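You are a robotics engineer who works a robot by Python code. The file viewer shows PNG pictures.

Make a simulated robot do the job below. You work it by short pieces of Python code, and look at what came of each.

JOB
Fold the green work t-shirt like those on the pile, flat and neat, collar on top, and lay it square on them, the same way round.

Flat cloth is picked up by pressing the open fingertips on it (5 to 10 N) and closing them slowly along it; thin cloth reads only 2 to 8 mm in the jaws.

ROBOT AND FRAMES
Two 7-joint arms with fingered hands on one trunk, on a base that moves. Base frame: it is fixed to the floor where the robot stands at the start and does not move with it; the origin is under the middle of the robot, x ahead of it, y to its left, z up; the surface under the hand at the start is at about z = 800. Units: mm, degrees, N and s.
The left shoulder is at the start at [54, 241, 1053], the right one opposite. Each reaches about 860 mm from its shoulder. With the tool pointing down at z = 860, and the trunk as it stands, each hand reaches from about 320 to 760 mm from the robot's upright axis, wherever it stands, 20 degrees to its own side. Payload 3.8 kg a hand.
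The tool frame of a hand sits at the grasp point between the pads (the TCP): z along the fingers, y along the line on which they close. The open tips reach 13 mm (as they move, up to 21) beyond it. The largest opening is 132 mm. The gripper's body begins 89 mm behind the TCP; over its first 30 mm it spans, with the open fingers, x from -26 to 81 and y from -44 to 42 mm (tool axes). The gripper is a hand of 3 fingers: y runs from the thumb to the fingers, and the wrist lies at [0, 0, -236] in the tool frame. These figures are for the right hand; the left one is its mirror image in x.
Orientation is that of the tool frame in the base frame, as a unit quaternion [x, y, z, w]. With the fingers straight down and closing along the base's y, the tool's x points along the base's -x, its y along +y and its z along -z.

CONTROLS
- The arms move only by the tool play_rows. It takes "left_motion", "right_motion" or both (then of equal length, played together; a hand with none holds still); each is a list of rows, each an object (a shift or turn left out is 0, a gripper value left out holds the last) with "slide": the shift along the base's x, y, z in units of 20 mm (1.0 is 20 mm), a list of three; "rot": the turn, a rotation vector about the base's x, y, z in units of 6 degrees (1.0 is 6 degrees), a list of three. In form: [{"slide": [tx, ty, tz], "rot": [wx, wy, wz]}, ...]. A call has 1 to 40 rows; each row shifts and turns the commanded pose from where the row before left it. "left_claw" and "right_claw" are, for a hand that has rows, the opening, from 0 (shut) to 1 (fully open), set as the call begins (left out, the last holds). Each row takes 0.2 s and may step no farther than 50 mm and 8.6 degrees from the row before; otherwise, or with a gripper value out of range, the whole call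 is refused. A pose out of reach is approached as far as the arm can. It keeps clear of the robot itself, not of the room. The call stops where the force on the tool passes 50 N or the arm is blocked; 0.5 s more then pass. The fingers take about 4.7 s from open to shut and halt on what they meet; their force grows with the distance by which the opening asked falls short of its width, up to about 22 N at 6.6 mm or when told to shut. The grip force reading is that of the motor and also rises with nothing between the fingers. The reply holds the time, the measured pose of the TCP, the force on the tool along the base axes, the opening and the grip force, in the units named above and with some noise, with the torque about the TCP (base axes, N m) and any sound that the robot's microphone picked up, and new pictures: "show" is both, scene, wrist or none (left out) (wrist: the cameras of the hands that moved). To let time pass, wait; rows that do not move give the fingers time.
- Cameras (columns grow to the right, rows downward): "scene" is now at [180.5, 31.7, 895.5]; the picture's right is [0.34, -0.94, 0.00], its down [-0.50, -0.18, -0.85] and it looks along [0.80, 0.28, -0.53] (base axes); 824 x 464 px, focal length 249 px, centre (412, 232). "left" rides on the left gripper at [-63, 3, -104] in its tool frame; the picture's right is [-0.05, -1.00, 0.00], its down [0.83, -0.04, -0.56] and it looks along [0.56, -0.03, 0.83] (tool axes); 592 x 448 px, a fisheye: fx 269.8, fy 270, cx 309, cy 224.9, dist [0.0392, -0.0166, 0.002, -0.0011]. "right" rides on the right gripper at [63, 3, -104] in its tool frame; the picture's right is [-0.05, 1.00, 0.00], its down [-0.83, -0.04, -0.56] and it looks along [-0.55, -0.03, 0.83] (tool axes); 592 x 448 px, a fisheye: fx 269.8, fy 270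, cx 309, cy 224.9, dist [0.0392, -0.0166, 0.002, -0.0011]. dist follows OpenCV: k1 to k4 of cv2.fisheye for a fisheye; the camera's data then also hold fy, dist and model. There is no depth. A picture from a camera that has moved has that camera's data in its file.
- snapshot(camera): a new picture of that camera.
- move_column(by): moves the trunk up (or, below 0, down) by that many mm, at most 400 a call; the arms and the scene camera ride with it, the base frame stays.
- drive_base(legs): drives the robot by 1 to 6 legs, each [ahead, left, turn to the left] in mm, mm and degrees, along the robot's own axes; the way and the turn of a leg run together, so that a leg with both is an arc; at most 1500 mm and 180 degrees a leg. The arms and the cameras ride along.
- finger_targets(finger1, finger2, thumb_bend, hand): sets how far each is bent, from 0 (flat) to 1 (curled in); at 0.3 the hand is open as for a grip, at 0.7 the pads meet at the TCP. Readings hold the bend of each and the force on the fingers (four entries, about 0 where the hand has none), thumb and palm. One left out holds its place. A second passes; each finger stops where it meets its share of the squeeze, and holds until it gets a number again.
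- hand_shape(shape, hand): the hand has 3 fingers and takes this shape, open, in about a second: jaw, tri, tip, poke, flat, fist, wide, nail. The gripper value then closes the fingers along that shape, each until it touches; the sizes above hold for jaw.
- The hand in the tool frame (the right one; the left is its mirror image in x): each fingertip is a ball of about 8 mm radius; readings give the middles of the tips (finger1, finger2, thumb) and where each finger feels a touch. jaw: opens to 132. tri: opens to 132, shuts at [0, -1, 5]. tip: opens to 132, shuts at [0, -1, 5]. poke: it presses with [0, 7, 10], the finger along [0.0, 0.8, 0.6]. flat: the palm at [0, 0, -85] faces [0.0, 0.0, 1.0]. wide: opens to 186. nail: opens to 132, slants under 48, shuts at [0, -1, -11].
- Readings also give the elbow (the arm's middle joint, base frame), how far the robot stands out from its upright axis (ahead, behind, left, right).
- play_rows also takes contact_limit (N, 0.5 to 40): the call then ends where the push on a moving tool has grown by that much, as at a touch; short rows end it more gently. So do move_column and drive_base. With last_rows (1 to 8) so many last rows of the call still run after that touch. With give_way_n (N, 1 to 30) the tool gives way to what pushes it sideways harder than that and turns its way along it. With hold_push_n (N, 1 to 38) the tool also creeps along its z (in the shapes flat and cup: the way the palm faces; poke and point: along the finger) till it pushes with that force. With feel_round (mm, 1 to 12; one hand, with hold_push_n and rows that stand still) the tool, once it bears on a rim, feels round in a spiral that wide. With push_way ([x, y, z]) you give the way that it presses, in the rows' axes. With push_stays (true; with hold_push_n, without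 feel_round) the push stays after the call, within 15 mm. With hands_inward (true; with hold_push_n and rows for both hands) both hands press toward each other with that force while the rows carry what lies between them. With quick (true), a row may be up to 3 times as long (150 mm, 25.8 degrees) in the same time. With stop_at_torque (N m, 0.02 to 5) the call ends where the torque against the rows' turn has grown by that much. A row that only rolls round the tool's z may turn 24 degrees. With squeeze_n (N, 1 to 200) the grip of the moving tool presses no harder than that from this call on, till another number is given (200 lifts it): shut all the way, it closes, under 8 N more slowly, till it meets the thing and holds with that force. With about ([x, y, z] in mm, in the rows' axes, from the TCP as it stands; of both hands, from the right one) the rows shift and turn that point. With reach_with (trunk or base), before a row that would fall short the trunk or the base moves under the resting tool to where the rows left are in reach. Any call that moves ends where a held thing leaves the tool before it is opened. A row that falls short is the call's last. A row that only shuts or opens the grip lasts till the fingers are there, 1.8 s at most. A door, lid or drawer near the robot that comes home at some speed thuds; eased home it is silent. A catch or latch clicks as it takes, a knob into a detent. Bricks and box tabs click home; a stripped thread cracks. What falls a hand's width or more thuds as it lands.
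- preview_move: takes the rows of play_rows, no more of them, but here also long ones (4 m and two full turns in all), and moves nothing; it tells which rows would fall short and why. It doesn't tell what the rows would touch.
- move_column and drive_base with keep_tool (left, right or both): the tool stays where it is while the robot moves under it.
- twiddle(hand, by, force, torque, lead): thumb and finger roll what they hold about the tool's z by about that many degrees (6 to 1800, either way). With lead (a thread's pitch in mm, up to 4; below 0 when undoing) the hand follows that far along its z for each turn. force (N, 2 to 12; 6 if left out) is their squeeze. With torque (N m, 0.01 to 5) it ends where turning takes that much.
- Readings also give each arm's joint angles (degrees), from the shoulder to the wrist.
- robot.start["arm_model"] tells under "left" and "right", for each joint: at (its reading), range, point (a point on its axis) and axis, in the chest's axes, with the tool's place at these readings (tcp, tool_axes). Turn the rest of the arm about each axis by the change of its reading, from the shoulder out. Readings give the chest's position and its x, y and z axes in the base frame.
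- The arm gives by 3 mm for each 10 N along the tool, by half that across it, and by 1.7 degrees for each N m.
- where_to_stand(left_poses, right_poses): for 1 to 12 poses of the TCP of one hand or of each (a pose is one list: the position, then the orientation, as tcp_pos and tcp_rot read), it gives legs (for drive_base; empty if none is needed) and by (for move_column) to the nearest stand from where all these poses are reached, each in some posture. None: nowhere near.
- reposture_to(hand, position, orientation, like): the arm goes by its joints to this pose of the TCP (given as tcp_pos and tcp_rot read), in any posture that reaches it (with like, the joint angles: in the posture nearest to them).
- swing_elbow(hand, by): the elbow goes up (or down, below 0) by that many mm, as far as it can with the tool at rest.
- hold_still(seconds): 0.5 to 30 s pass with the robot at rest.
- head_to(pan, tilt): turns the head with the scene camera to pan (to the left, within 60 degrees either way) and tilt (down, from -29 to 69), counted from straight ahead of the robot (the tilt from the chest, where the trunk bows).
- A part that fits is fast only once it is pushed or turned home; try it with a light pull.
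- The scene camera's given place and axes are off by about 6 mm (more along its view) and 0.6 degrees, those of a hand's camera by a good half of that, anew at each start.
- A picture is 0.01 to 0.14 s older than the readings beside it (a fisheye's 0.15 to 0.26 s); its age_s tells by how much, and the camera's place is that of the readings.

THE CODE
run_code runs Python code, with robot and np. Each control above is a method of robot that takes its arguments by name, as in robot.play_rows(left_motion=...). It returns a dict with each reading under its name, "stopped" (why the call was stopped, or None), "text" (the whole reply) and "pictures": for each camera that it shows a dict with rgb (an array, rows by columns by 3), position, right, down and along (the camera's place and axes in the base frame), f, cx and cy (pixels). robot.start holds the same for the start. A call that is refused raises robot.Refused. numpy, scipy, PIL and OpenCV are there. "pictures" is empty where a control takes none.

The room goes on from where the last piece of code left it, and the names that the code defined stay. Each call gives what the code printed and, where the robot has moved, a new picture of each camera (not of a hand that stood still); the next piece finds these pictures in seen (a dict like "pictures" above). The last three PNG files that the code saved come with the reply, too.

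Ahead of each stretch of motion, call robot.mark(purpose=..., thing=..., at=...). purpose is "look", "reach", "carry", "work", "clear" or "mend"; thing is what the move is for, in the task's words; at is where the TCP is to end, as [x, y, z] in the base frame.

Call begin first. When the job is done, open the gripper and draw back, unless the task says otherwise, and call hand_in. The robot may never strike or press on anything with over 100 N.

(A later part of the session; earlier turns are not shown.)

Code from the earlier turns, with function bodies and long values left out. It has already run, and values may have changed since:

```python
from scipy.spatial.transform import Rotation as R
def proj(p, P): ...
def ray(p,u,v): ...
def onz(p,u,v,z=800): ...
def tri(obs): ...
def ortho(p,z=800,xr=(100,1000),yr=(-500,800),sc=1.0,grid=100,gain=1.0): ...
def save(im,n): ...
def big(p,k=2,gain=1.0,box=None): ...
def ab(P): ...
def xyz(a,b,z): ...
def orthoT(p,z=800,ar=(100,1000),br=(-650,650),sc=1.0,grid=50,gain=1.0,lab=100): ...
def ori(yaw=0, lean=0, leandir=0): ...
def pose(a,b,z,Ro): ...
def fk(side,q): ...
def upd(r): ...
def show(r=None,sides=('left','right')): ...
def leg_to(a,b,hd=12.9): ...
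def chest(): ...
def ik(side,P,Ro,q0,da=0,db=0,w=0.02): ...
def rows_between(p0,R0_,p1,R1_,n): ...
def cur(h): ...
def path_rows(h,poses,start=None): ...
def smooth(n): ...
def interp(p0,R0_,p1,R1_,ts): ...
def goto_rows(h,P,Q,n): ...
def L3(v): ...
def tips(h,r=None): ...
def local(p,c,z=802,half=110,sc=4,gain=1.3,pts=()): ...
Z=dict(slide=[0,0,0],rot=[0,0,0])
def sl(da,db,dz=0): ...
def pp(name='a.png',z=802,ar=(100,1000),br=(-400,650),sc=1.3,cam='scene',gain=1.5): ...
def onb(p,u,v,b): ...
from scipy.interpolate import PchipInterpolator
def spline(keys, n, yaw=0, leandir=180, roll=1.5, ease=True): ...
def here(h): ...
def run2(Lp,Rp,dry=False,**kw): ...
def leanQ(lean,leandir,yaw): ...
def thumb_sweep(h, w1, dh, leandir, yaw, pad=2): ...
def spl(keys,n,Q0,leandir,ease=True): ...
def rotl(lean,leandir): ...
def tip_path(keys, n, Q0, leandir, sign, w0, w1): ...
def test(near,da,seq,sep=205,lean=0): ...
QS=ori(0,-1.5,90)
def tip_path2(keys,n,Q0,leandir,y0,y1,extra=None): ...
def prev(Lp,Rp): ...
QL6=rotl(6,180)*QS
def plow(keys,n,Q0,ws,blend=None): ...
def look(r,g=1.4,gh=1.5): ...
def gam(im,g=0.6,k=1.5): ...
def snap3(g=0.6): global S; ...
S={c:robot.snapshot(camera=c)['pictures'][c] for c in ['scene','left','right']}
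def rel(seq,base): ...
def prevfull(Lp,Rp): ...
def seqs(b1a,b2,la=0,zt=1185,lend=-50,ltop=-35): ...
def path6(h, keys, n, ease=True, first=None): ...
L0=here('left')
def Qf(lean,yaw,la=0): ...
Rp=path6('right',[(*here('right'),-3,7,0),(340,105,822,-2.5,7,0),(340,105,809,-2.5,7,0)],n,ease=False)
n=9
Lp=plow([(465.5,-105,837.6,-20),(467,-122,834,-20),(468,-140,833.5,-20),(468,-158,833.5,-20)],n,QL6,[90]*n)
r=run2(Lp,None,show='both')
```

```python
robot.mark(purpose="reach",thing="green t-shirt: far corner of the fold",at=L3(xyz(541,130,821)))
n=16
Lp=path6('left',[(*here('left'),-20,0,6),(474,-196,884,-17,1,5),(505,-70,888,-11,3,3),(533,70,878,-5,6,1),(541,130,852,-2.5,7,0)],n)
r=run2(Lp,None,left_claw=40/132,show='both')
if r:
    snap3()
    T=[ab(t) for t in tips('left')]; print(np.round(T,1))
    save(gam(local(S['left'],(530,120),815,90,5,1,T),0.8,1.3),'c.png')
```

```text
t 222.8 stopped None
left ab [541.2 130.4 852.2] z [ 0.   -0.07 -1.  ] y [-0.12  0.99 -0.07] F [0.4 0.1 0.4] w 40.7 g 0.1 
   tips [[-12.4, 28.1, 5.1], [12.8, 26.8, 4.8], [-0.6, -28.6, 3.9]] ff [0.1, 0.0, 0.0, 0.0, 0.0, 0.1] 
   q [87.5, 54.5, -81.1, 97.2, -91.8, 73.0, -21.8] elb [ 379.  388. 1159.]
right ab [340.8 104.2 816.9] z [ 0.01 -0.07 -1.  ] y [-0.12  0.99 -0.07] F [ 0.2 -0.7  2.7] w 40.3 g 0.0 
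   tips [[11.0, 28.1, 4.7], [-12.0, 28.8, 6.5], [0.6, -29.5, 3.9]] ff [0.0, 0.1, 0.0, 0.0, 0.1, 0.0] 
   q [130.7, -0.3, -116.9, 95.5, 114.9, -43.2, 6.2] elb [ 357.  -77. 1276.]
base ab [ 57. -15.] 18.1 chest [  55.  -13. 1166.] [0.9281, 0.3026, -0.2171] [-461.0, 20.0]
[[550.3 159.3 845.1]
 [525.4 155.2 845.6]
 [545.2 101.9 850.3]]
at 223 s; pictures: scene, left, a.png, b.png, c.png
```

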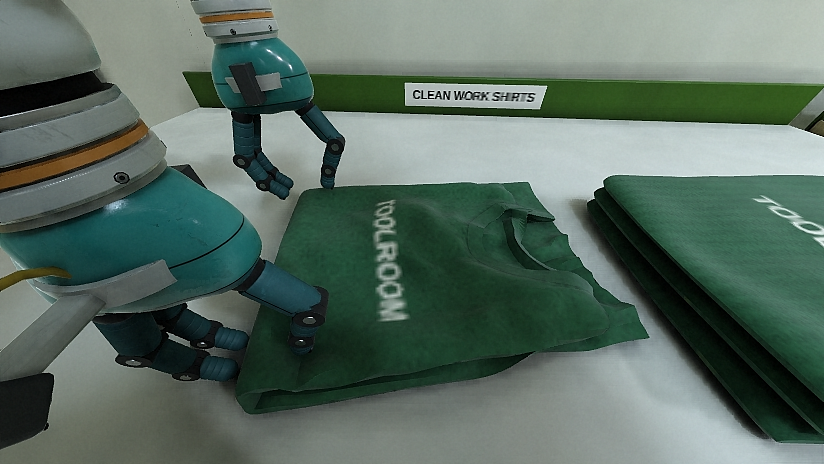

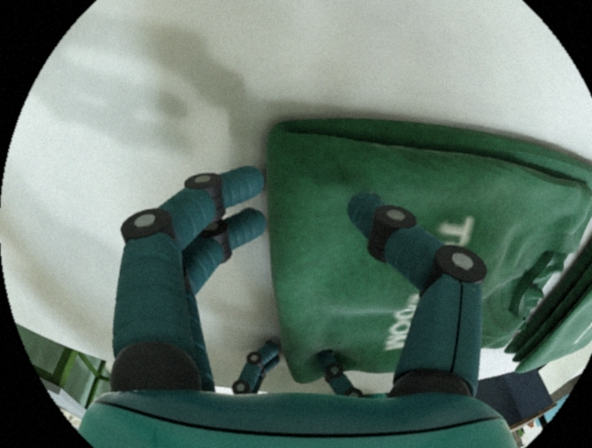

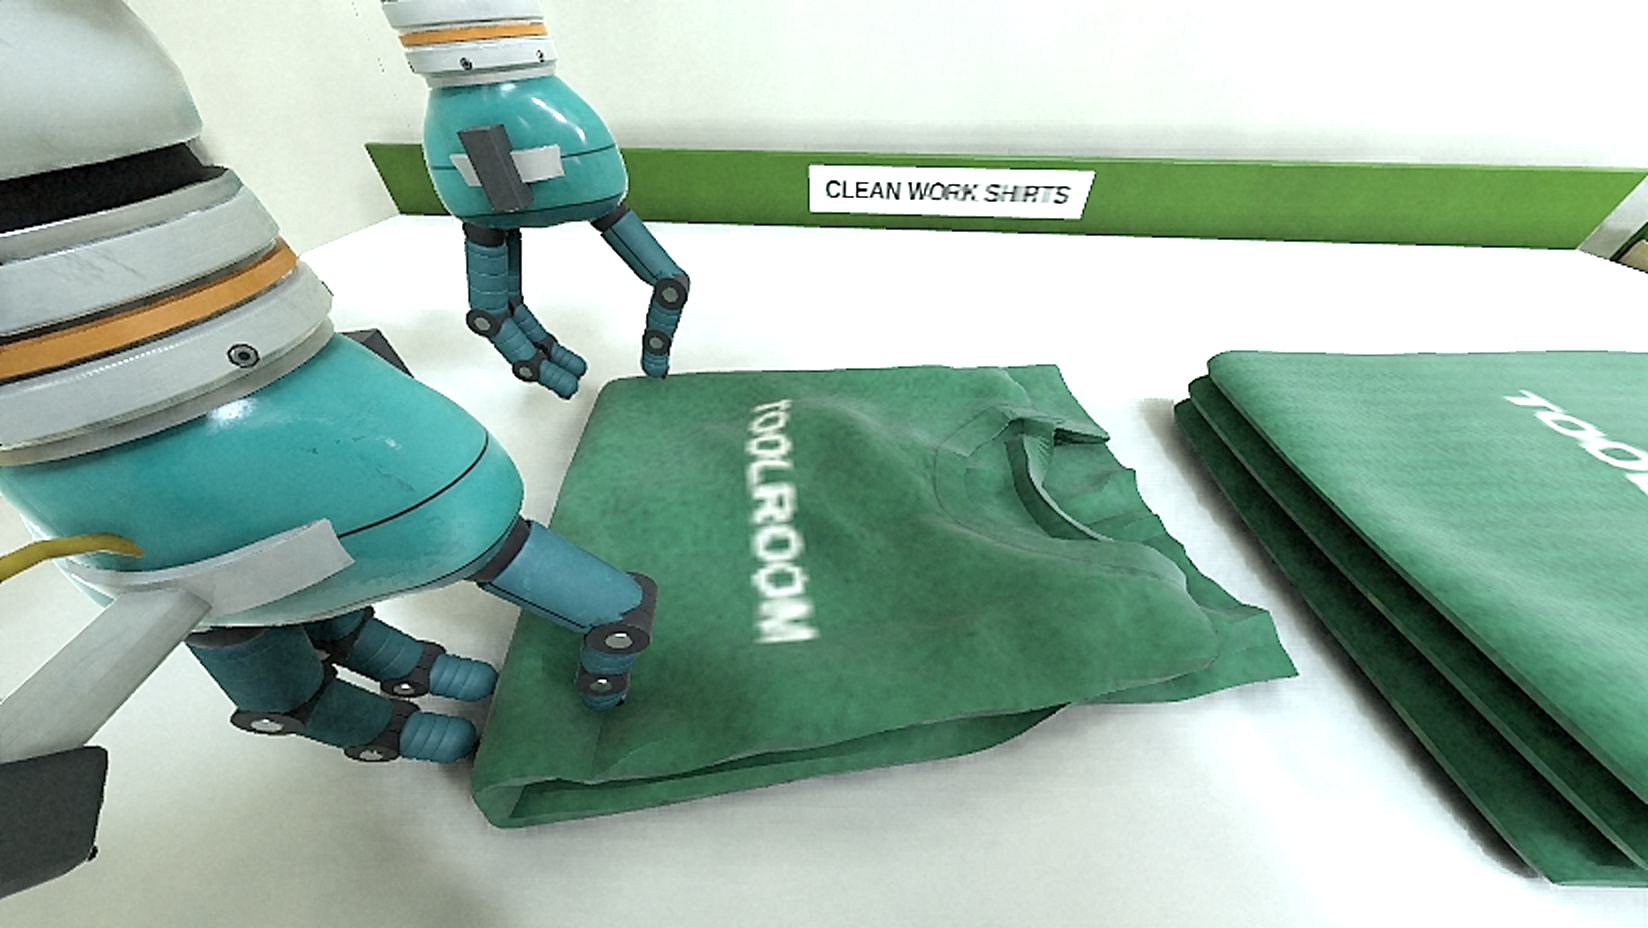

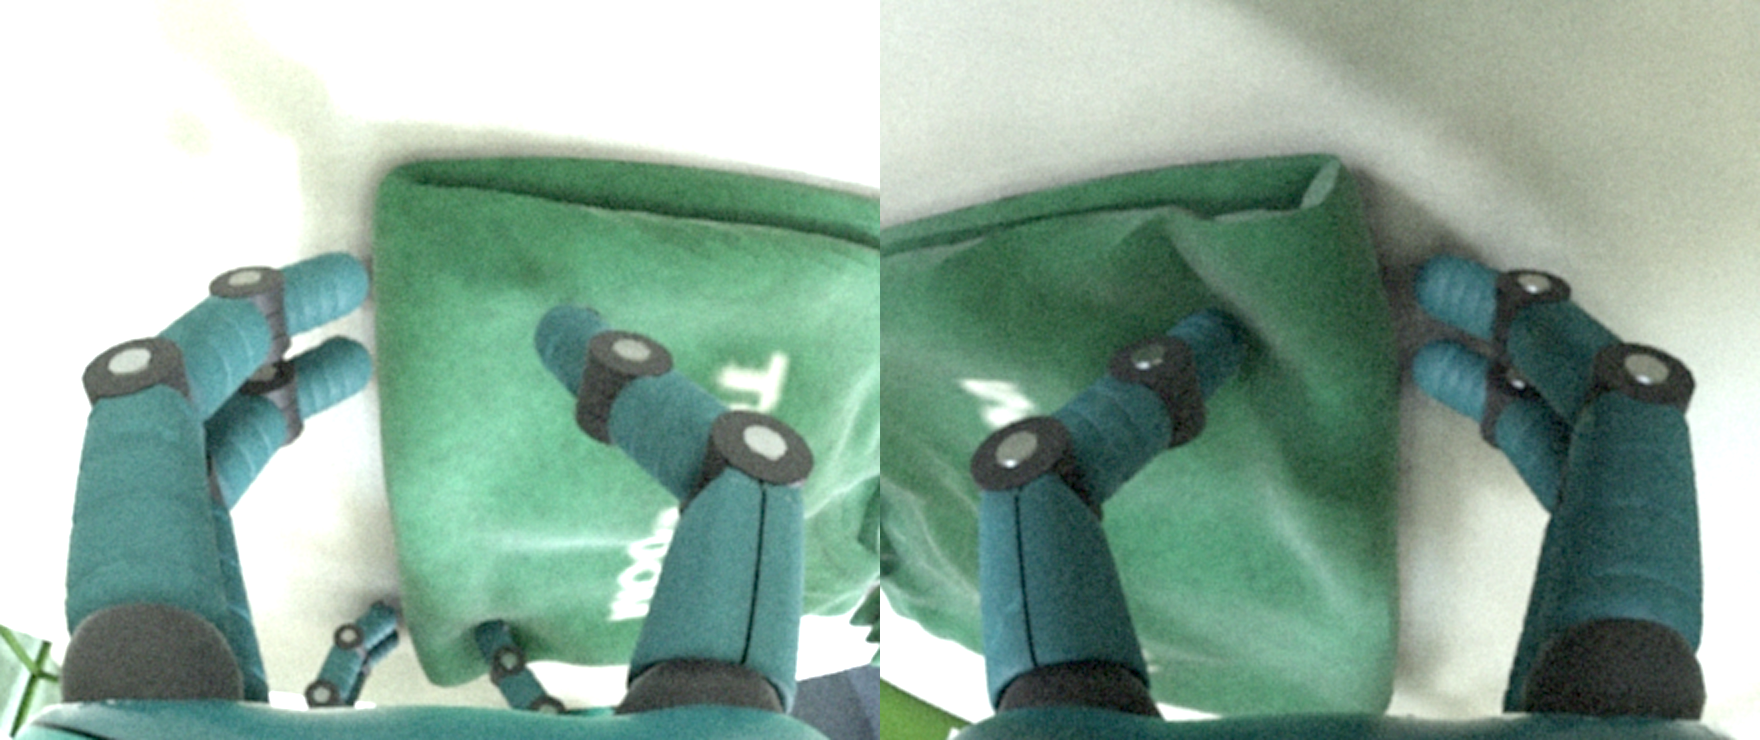

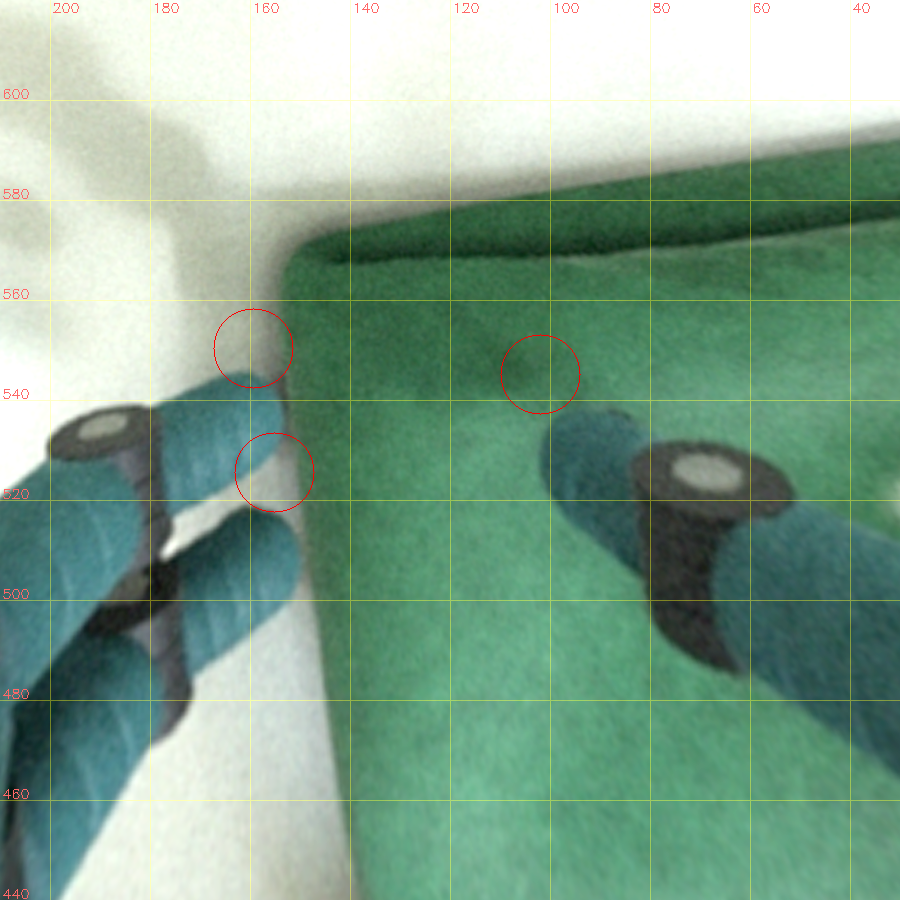

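```python
Lp=path6('left',[(*here('left'),-2.5,7,0),(536,138.5,840,-2.5,7,0),(535.5,139,827,-2.5,7,0),(535.5,139,814,-2.5,7,0)],9,ease=False)
r=run2(Lp,None,contact_limit=3,show='both')
if r:
    snap3()
    for h in ['left','right']: print(h,[ab(t).round(1) for t in tips(h)])
```

```text
t 225.3 stopped stopped in row 9 (left hand): the force on the tool changed by as much as was asked; the commanded pose now lies on the row's line, as far along as the tool got
left ab [535.5 138.5 820.4] z [ 0.01 -0.07 -1.  ] y [-0.12  0.99 -0.07] F [0.2 0.8 2.6] w 39.1 g 0.0 
   tips [[-12.4, 28.1, 5.1], [12.8, 26.8, 4.8], [0.7, -28.3, 4.1]] ff [0.0, 0.0, 0.0, 0.0, 0.0, 0.0] 
   q [85.3, 54.4, -83.7, 97.0, -94.0, 69.1, -21.4] elb [ 375.  392. 1147.]
right ab [340.4 104.5 817.7] z [ 0.01 -0.07 -1.  ] y [-0.12  0.99 -0.07] F [ 0.6 -0.6  2.5] w 39.1 g 0.2 
   tips [[11.0, 28.1, 4.7], [-12.0, 28.8, 6.5], [0.6, -29.5, 3.9]] ff [0.0, 0.0, 0.0, 0.0, 0.1, 0.0] 
   q [130.7, -0.3, -116.8, 95.6, 115.0, -43.3, 6.2] elb [ 357.  -77. 1276.]
base ab [ 57. -15.] 18.1 chest [  55.  -13. 1166.] [0.9281, 0.3026, -0.2168] [-461.0, 20.0]
left [array([544.4, 167.5, 813.3]), array([519.5, 163.1, 813.7]), array([538.4, 110.2, 818.3])]
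right [array([326.1, 130.6, 810.9]), array([348.9, 134. , 809.2]), array([343.4,  74.9, 816. ])]
at 225 s; pictures: scene, left, a.png, b.png
```

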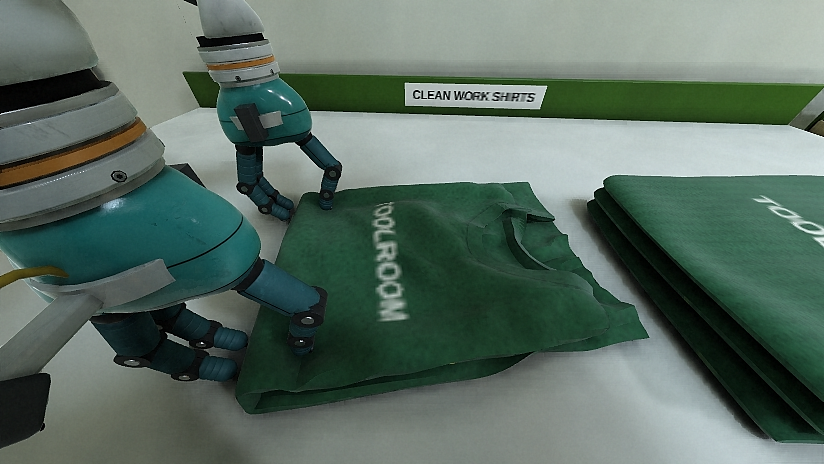

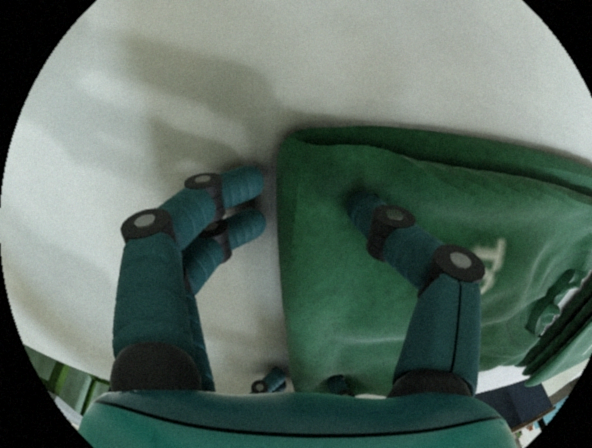

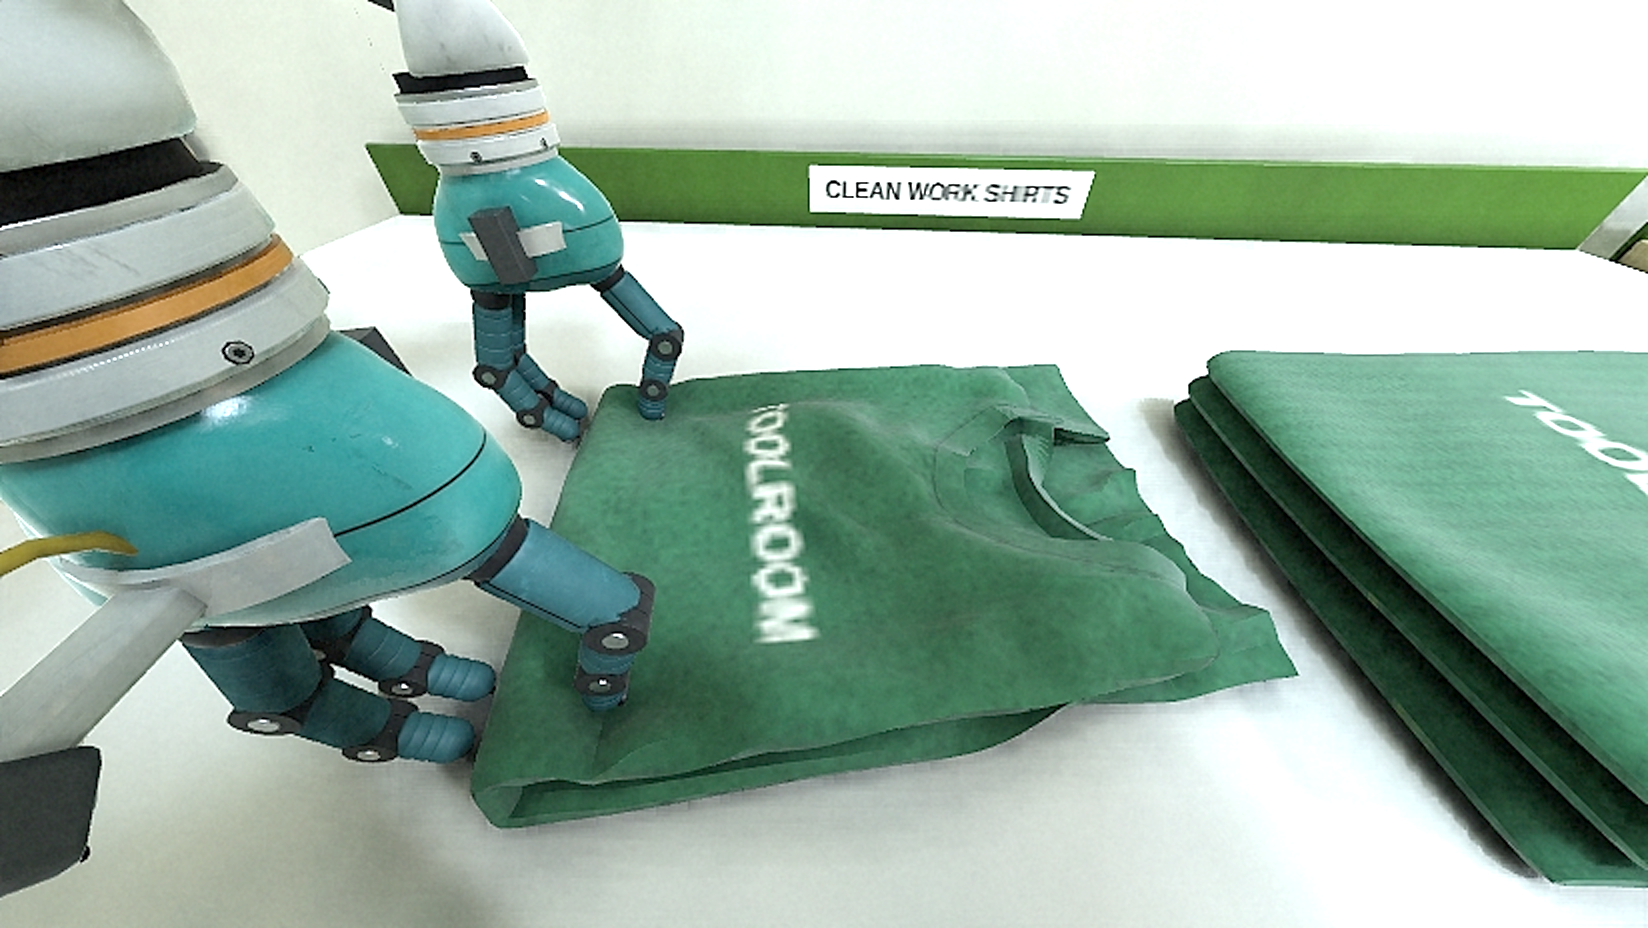

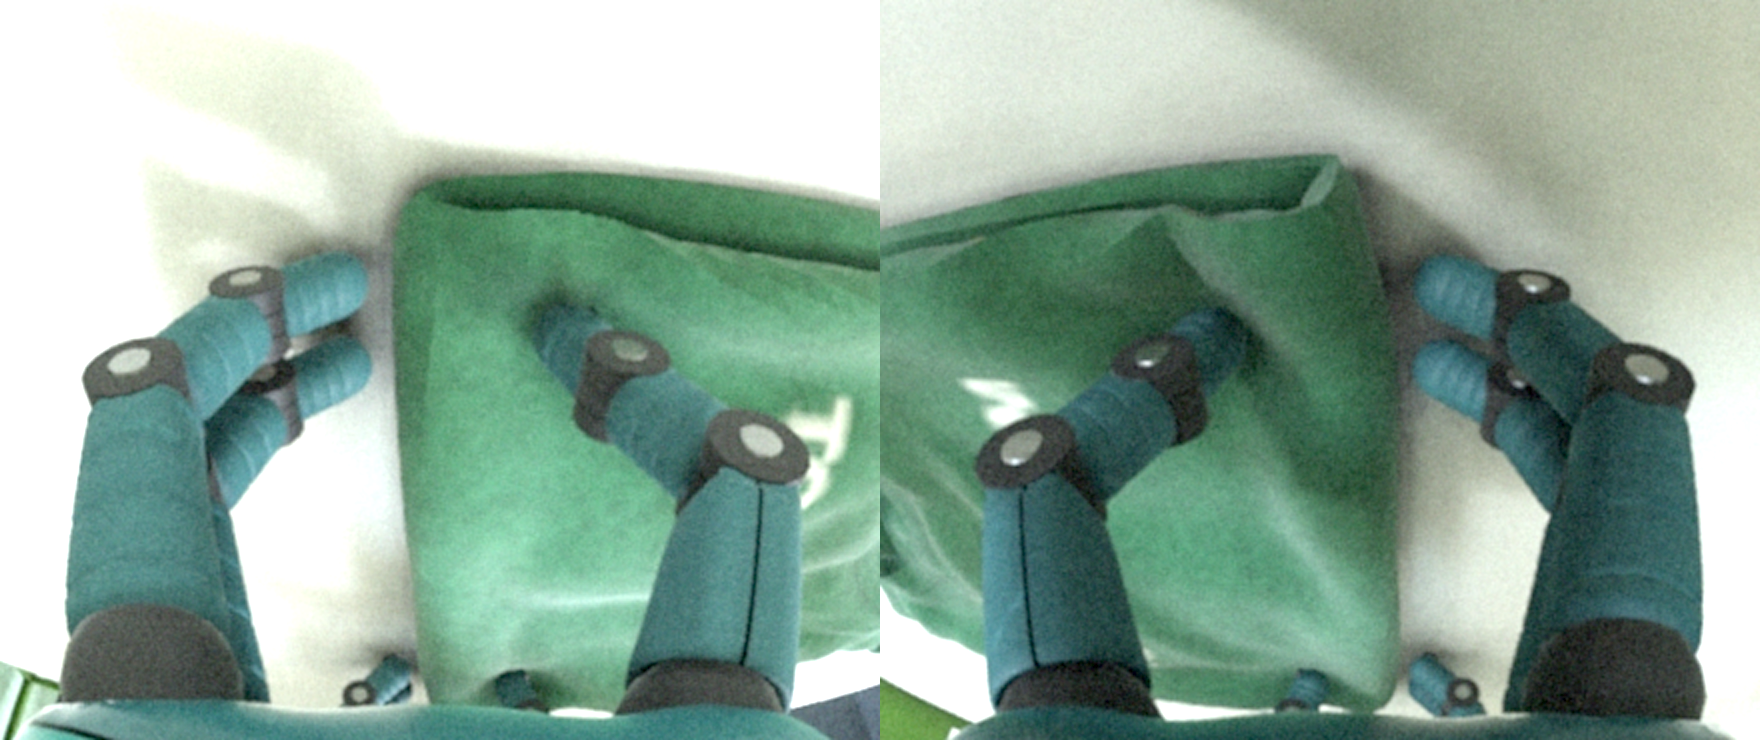

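```python
robot.mark(purpose="reach",thing="green t-shirt: pinch the fold at both corners",at=L3(xyz(342,89,815)))
r=upd(robot.play_rows(left_motion=[Z]*3,right_motion=[Z]*3,hold_push_n=6)); show()
d=np.array([np.sin(np.radians(7)),-np.cos(np.radians(7))])*16/6
rows=[sl(d[0],d[1],0)]*6+[Z]*4
r=upd(robot.play_rows(left_motion=rows,right_motion=rows,left_claw=0,right_claw=0,hold_push_n=6,show='both')); show()
snap3()
for h in ['left','right']: print(h,[ab(t).round(1) for t in tips(h)])
```

```text
t 226.4 stopped None
left ab [535.4 138.6 819.7] z [ 0.01 -0.07 -1.  ] y [-0.13  0.99 -0.07] F [-0.1  1.2  6.5] w 39.5 g 0.0 
   tips [[-12.4, 28.1, 5.1], [12.8, 26.8, 4.8], [0.2, -29.3, 4.4]] ff [0.0, 0.0, 0.1, 0.0, 0.1, 0.1] 
   q [85.2, 54.3, -83.8, 97.1, -94.4, 69.0, -21.1] elb [ 376.  391. 1146.]
right ab [340.4 104.2 816.4] z [ 0.01 -0.07 -1.  ] y [-0.12  0.99 -0.08] F [ 0.9 -0.8  5.4] w 39.1 g 0.1 
   tips [[11.0, 28.1, 4.7], [-12.0, 28.8, 6.5], [0.6, -29.5, 3.9]] ff [0.1, 0.0, 0.0, 0.0, 0.0, 0.0] 
   q [130.5, -0.4, -116.9, 95.3, 114.9, -43.3, 6.3] elb [ 357.  -77. 1275.]
base ab [ 57. -15.] 18.1 chest [  55.  -14. 1166.] [0.9283, 0.3027, -0.2161] [-461.0, 20.0]
t 228.9 stopped None
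left ab [536.2 123.1 820. ] z [ 0.01 -0.07 -1.  ] y [-0.12  0.99 -0.07] F [-0.5  2.   4.4] w 6.1 g 22.1 
   tips [[-12.0, 5.3, 4.8], [12.2, 3.6, 6.0], [-0.1, -17.8, 3.8]] ff [0.1, 0.0, 0.1, 0.0, 0.1, 0.0] 
   q [85.9, 52.0, -83.7, 96.1, -94.6, 69.8, -19.7] elb [ 382.  380. 1144.]
right ab [342.5  89.2 817.7] z [ 0.02 -0.07 -1.  ] y [-0.12  0.99 -0.07] F [ 0.8 -1.   5.6] w 3.0 g 22.1 
   tips [[11.3, 3.6, 5.0], [-11.6, 2.5, 5.4], [0.0, -16.8, 4.3]] ff [0.0, 0.0, 0.1, 0.0, 0.1, 0.1] 
   q [131.0, 1.6, -117.9, 98.6, 113.3, -41.8, 7.3] elb [ 362.  -85. 1282.]
base ab [ 57. -15.] 18.1 chest [  55.  -14. 1166.] [0.9281, 0.3026, -0.2168] [-461.0, 20.0]
left [array([547.4, 129.5, 814.9]), array([523.6, 124.7, 813.8]), array([538.5, 105.2, 817.4])]
right [array([330.9,  91. , 812.4]), array([353.7,  92.7, 812.2]), array([344.6,  72.2, 814.6])]
at 229 s; pictures: scene, right, left, a.png, b.png
```

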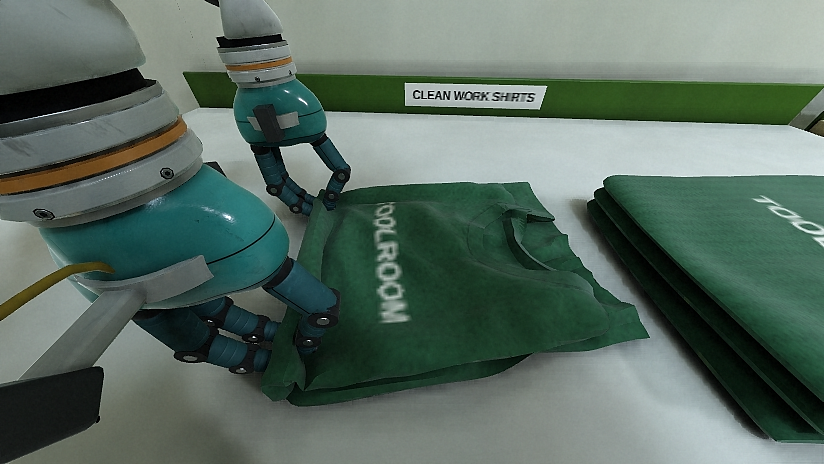

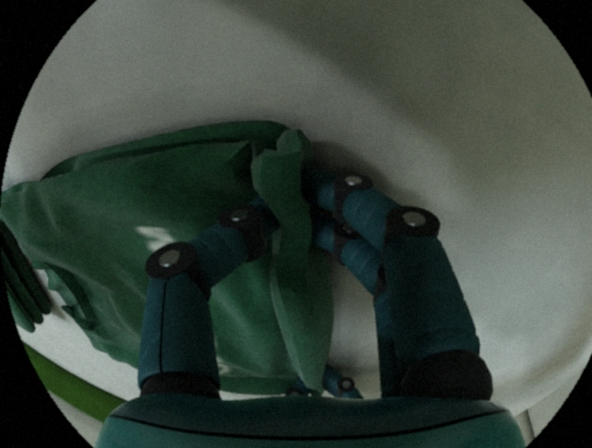

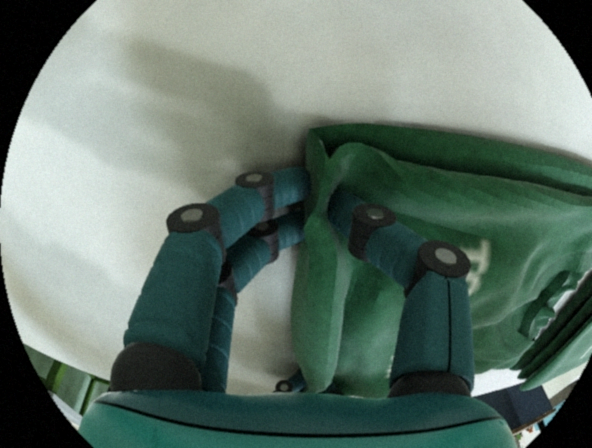

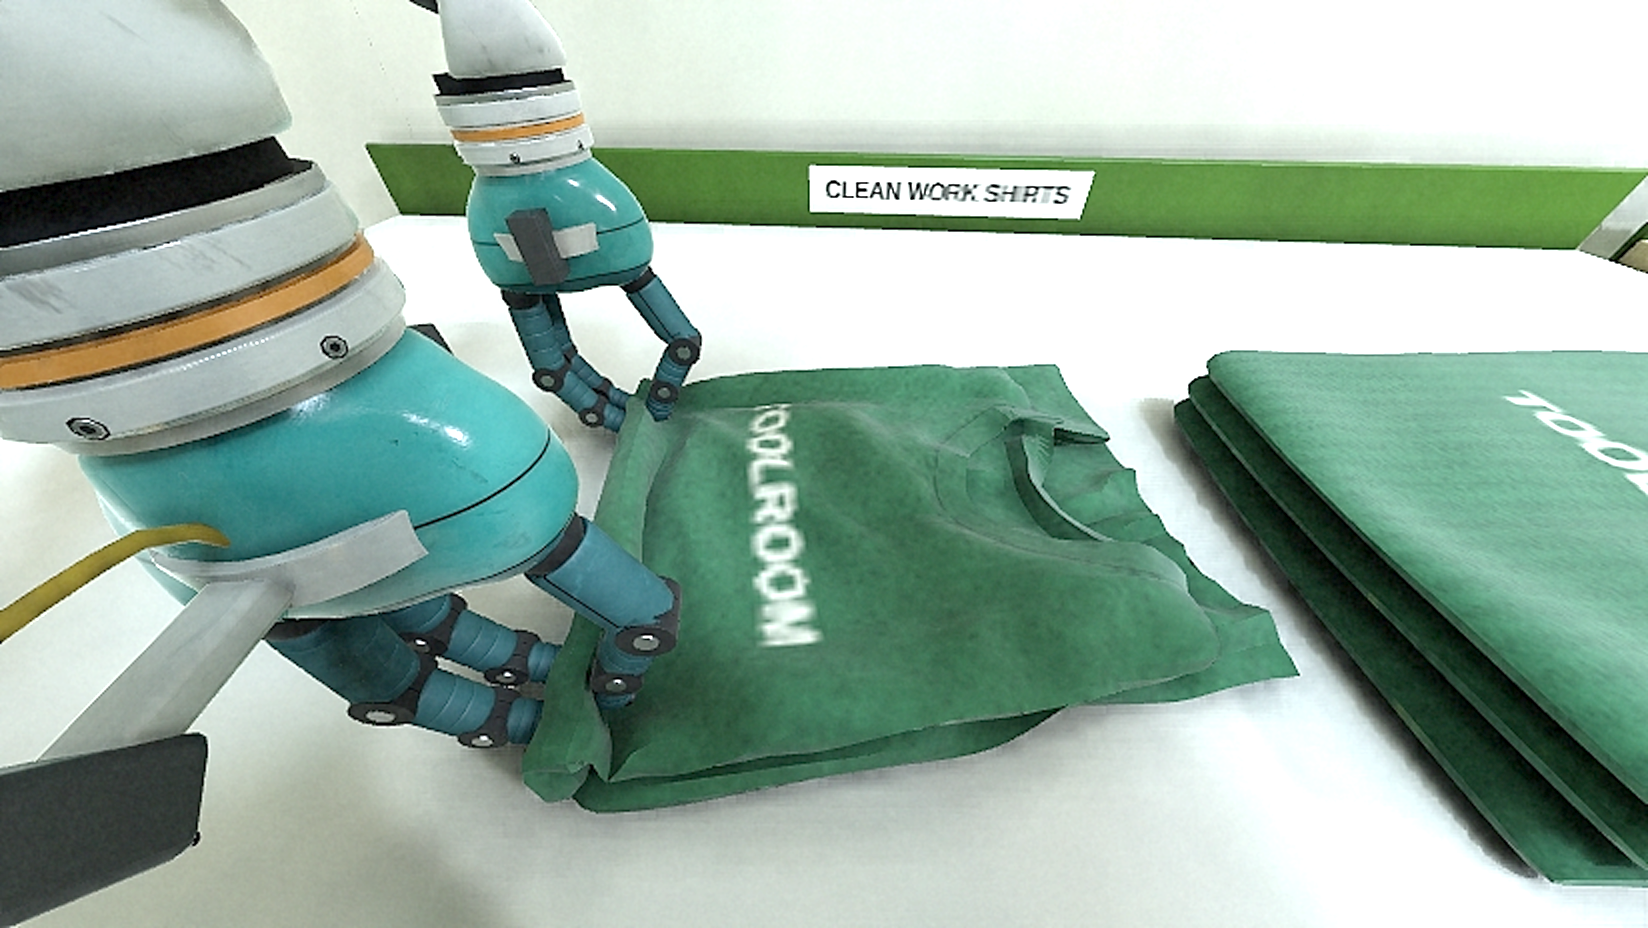

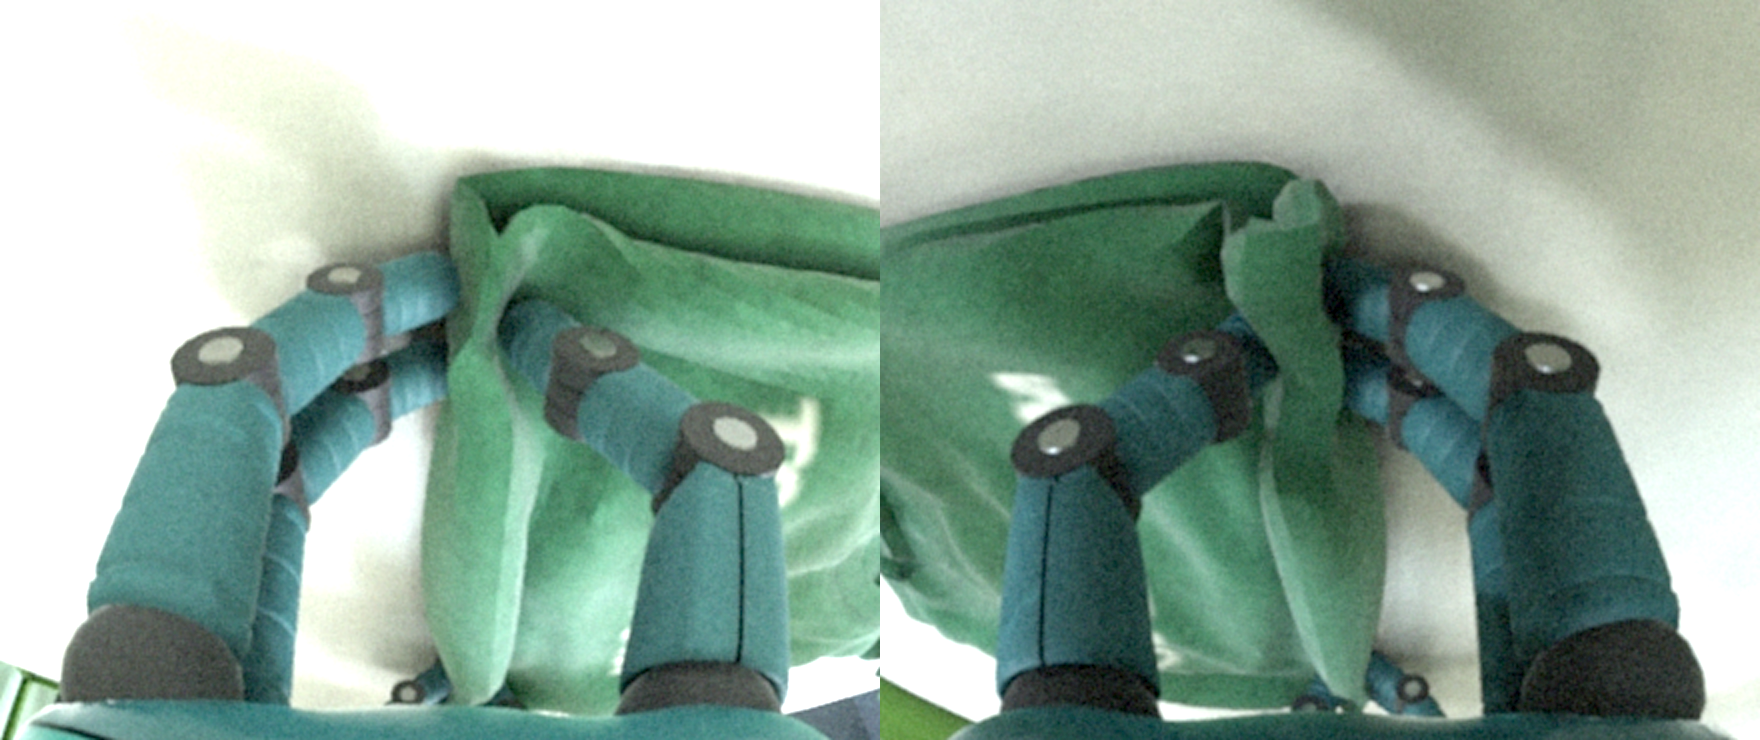

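```python
def pair(keys,n,ts=None):
    # keys: a,b,z (middle of the two hands), lean, yaw, psi (line of the hands), half span, dz (left - right)
    K=np.array(keys,float); f=PchipInterpolator(np.linspace(0,1,len(K)),K)
    Lp=[];Rp=[]
    for a,b,z,lean,yaw,psi,hs,dz in f(smooth(n) if ts is None else ts):
        c,s_=np.cos(np.radians(psi))*hs,np.sin(np.radians(psi))*hs
        Q=Qf(lean,yaw,0)
        Lp.append((xyz(a+c,b+s_,z+dz/2),Q)); Rp.append((xyz(a-c,b-s_,z-dz/2),Q))
    return Lp,Rp
def midstate():
    l,r_=np.array(here('left')),np.array(here('right')); m=(l+r_)/2; d=l-r_
    return m,np.degrees(np.arctan2(d[1],d[0])),np.hypot(d[0],d[1])/2,d[2]
m,psi,hs,dz=midstate(); print(m,psi,hs,dz)
robot.mark(purpose="carry",thing="green t-shirt, folded: lift it by the fold",at=L3(xyz(343,0,1185)))
Lp,Rp=pair([(*m,-2.5,7,psi,hs,dz),(440,101,865,-7,6.5,psi-0.6,hs,3.5),(441,82,935,-14,5,psi-2.5,hs,4)],9)
r=run2(Lp,Rp,show='both')
if r: snap3()
```

```text
[439.30221606 106.10941507 818.85      ] 9.92443659933996 98.3215388406833 2.2999999999999545
t 231.5 stopped None
left ab [539.   94.4 935.9] z [ 0.03 -0.27 -0.96] y [-0.09  0.96 -0.27] F [ 0.   0.  -0.3] w 4.9 g 21.4 
   tips [[-11.8, 4.2, 4.9], [11.9, 2.7, 5.3], [0.1, -17.8, 3.0]] ff [0.0, 0.0, 0.0, 0.0, 0.0, 0.0] 
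   q [90.5, 59.5, -73.4, 101.8, -82.5, 71.1, -24.0] elb [ 368.  406. 1187.]
right ab [343.1  68.4 930.9] z [ 0.02 -0.27 -0.96] y [-0.09  0.96 -0.27] F [ 1.  -0.5  0.1] w 3.0 g 22.4 
   tips [[11.7, 3.5, 5.0], [-11.6, 2.5, 5.4], [0.0, -16.8, 4.3]] ff [0.1, 0.0, 0.0, 0.0, 0.0, 0.0] 
   q [140.8, 7.9, -108.9, 98.1, 127.1, -63.4, 0.6] elb [ 339. -101. 1346.]
base ab [ 57. -15.] 18.1 chest [  56.  -13. 1166.] [0.9279, 0.3025, -0.2181] [-461.0, 20.0]
at 232 s; pictures: scene, right, left, a.png, b.png
```

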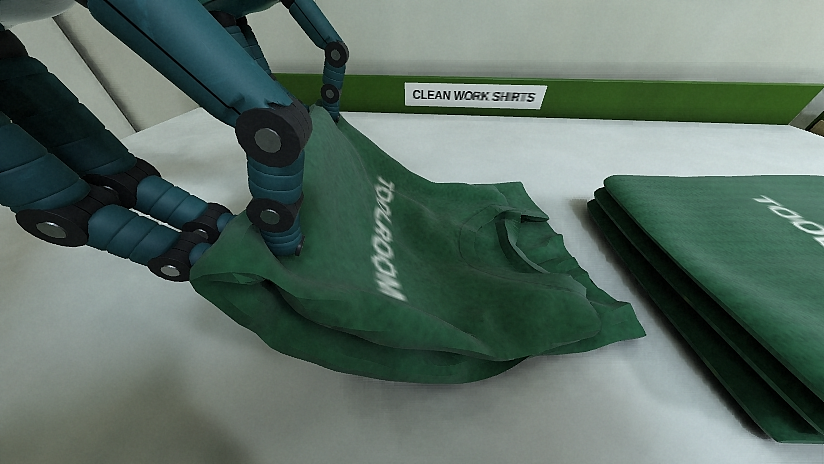

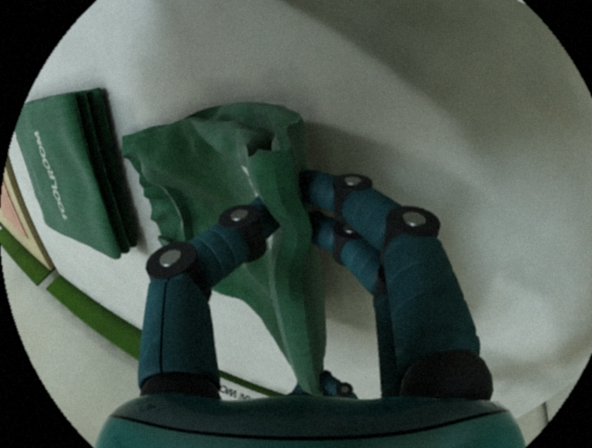

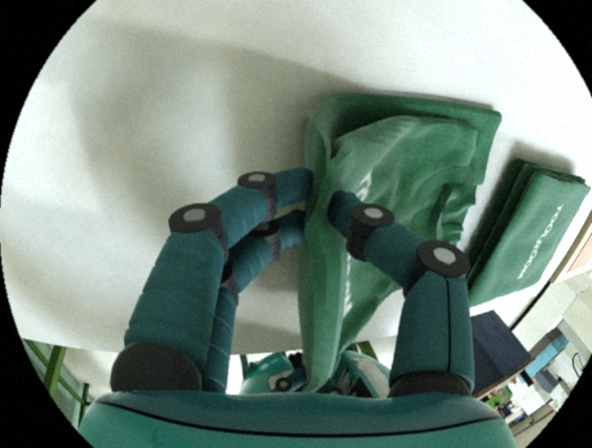

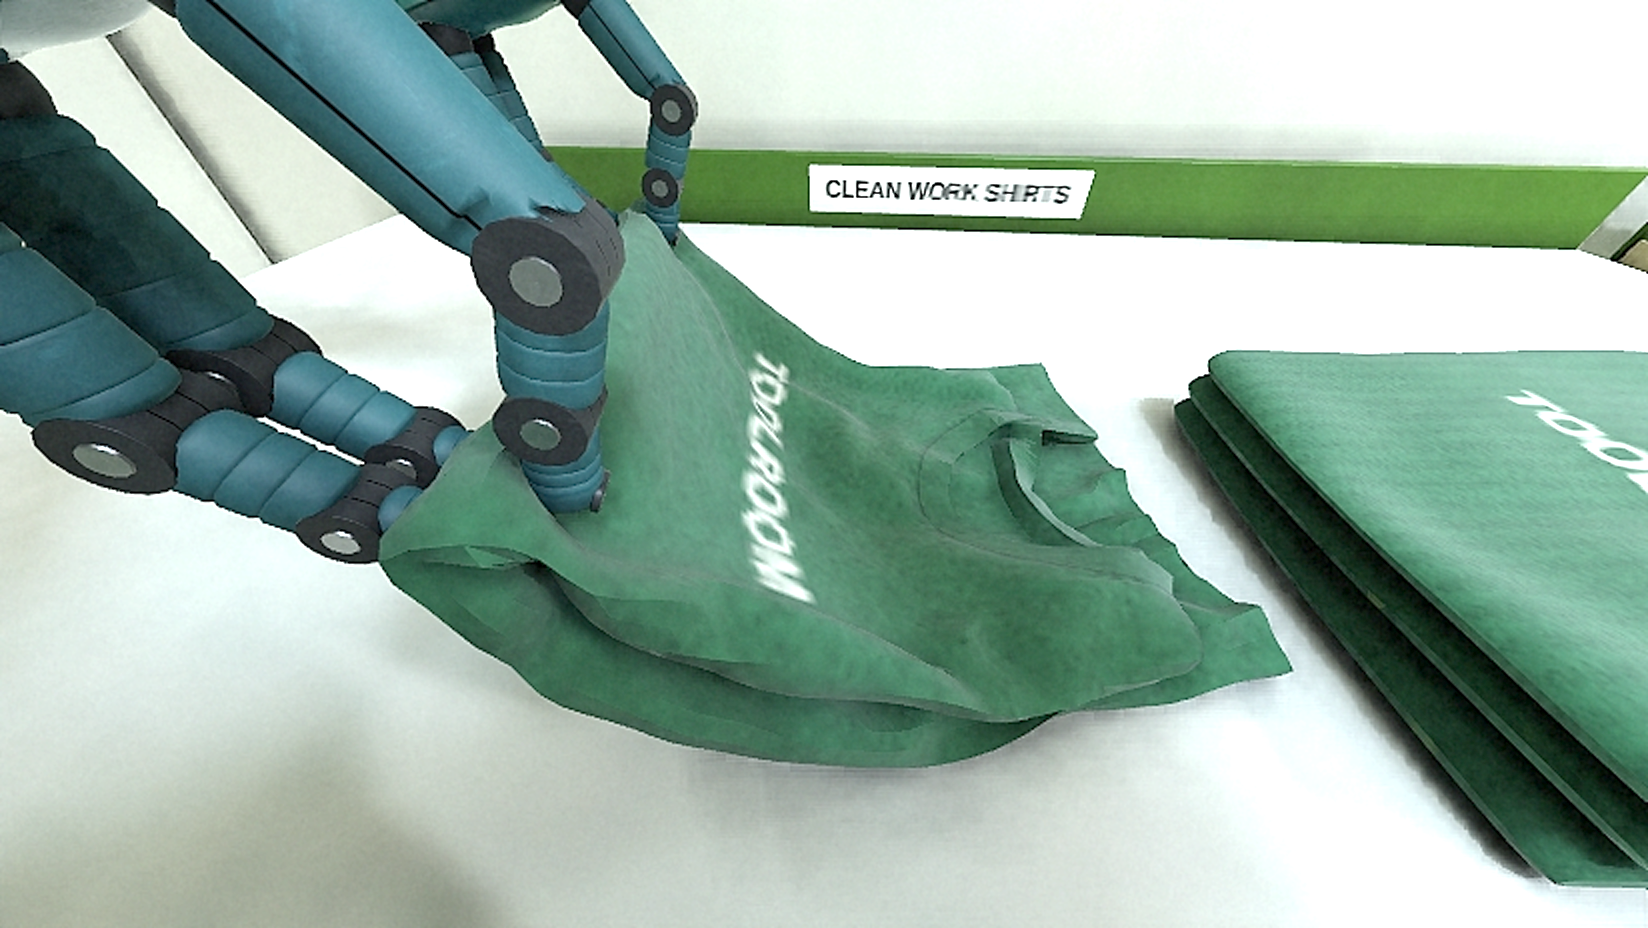

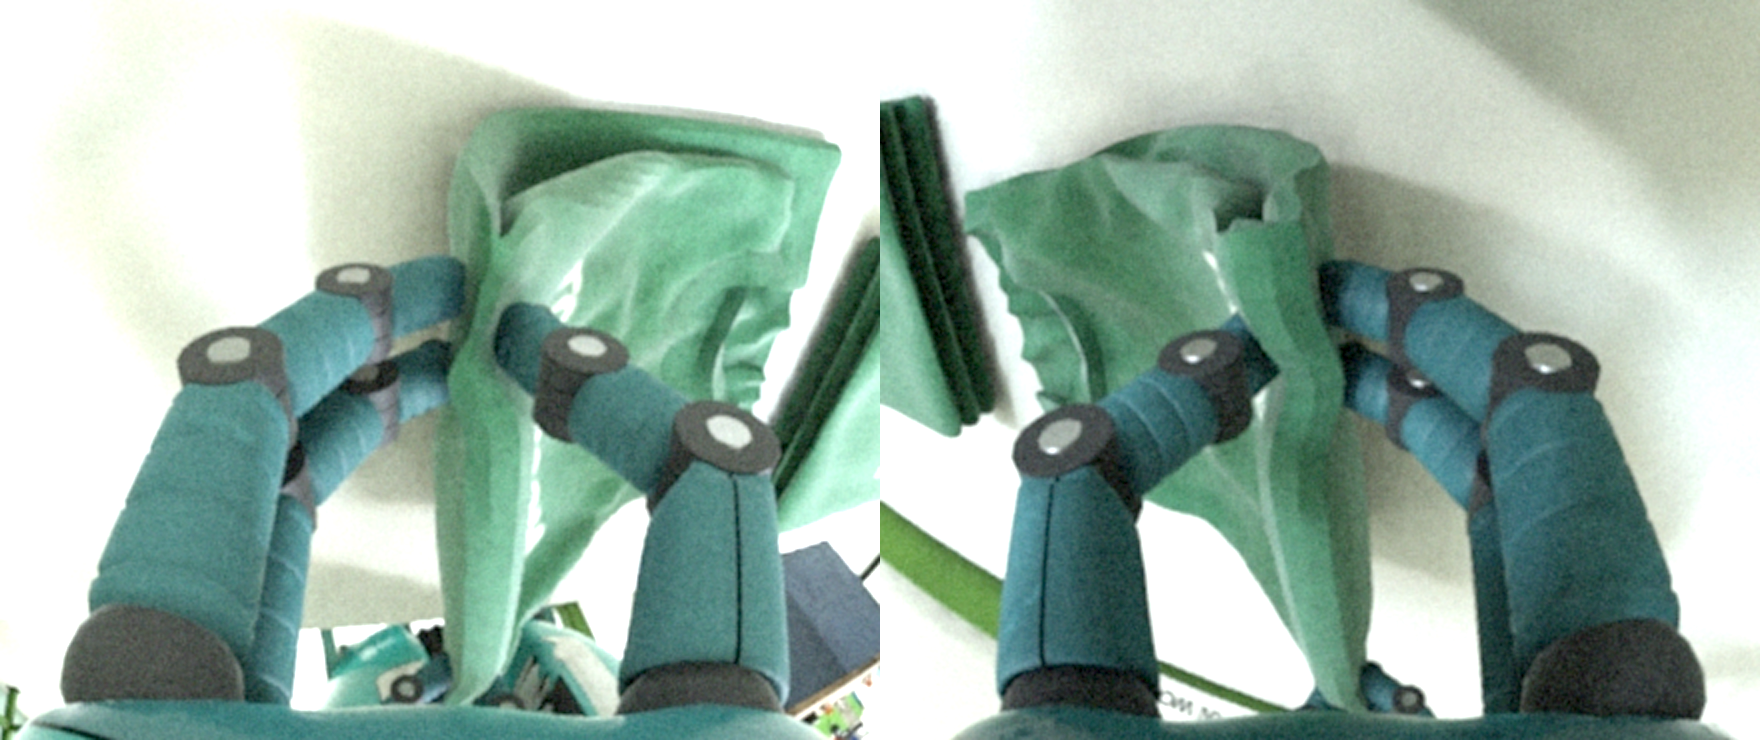

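```python
m,psi,hs_,dz=midstate(); hs=98.3
Lp,Rp=pair([(*m,-14,5,psi,hs,dz),(446,68,1020,-21,3.5,5.5,hs,4),(452,45,1110,-27,1.5,3,hs,4),(455,20,1190,-32,0,1.5,hs,4)],18)
r=run2(Lp,Rp,show='both')
if r: snap3()
```

```text
t 238.9 stopped None
left ab [ 552.8   22.6 1192.1] z [-0.   -0.55 -0.83] y [-0.    0.83 -0.55] F [ 0.2 -0.3 -0.7] w 4.9 g 21.8 
   tips [[-12.0, 3.0, 5.6], [11.9, 2.1, 4.6], [-0.6, -17.5, 3.1]] ff [0.0, 0.1, 0.0, 0.1, 0.0, 0.1] 
   q [108.2, 55.9, -59.0, 83.5, -59.0, 83.4, -31.4] elb [ 377.  365. 1273.]
right ab [ 357.3   16.8 1188.9] z [ 0.   -0.55 -0.83] y [ 0.    0.83 -0.55] F [ 0.5 -0.4  0.3] w 3.4 g 22.2 
   tips [[11.7, 3.5, 5.0], [-11.6, 2.5, 5.4], [0.0, -16.8, 4.3]] ff [0.0, 0.0, 0.0, 0.0, 0.0, 0.0] 
   q [154.5, 18.5, -98.5, 80.5, 139.7, -110.0, -10.4] elb [ 288. -140. 1429.]
base ab [ 57. -15.] 18.1 chest [  55.  -14. 1166.] [0.9283, 0.3027, -0.216] [-461.0, 20.0]
at 239 s; pictures: scene, right, left, a.png, b.png
```

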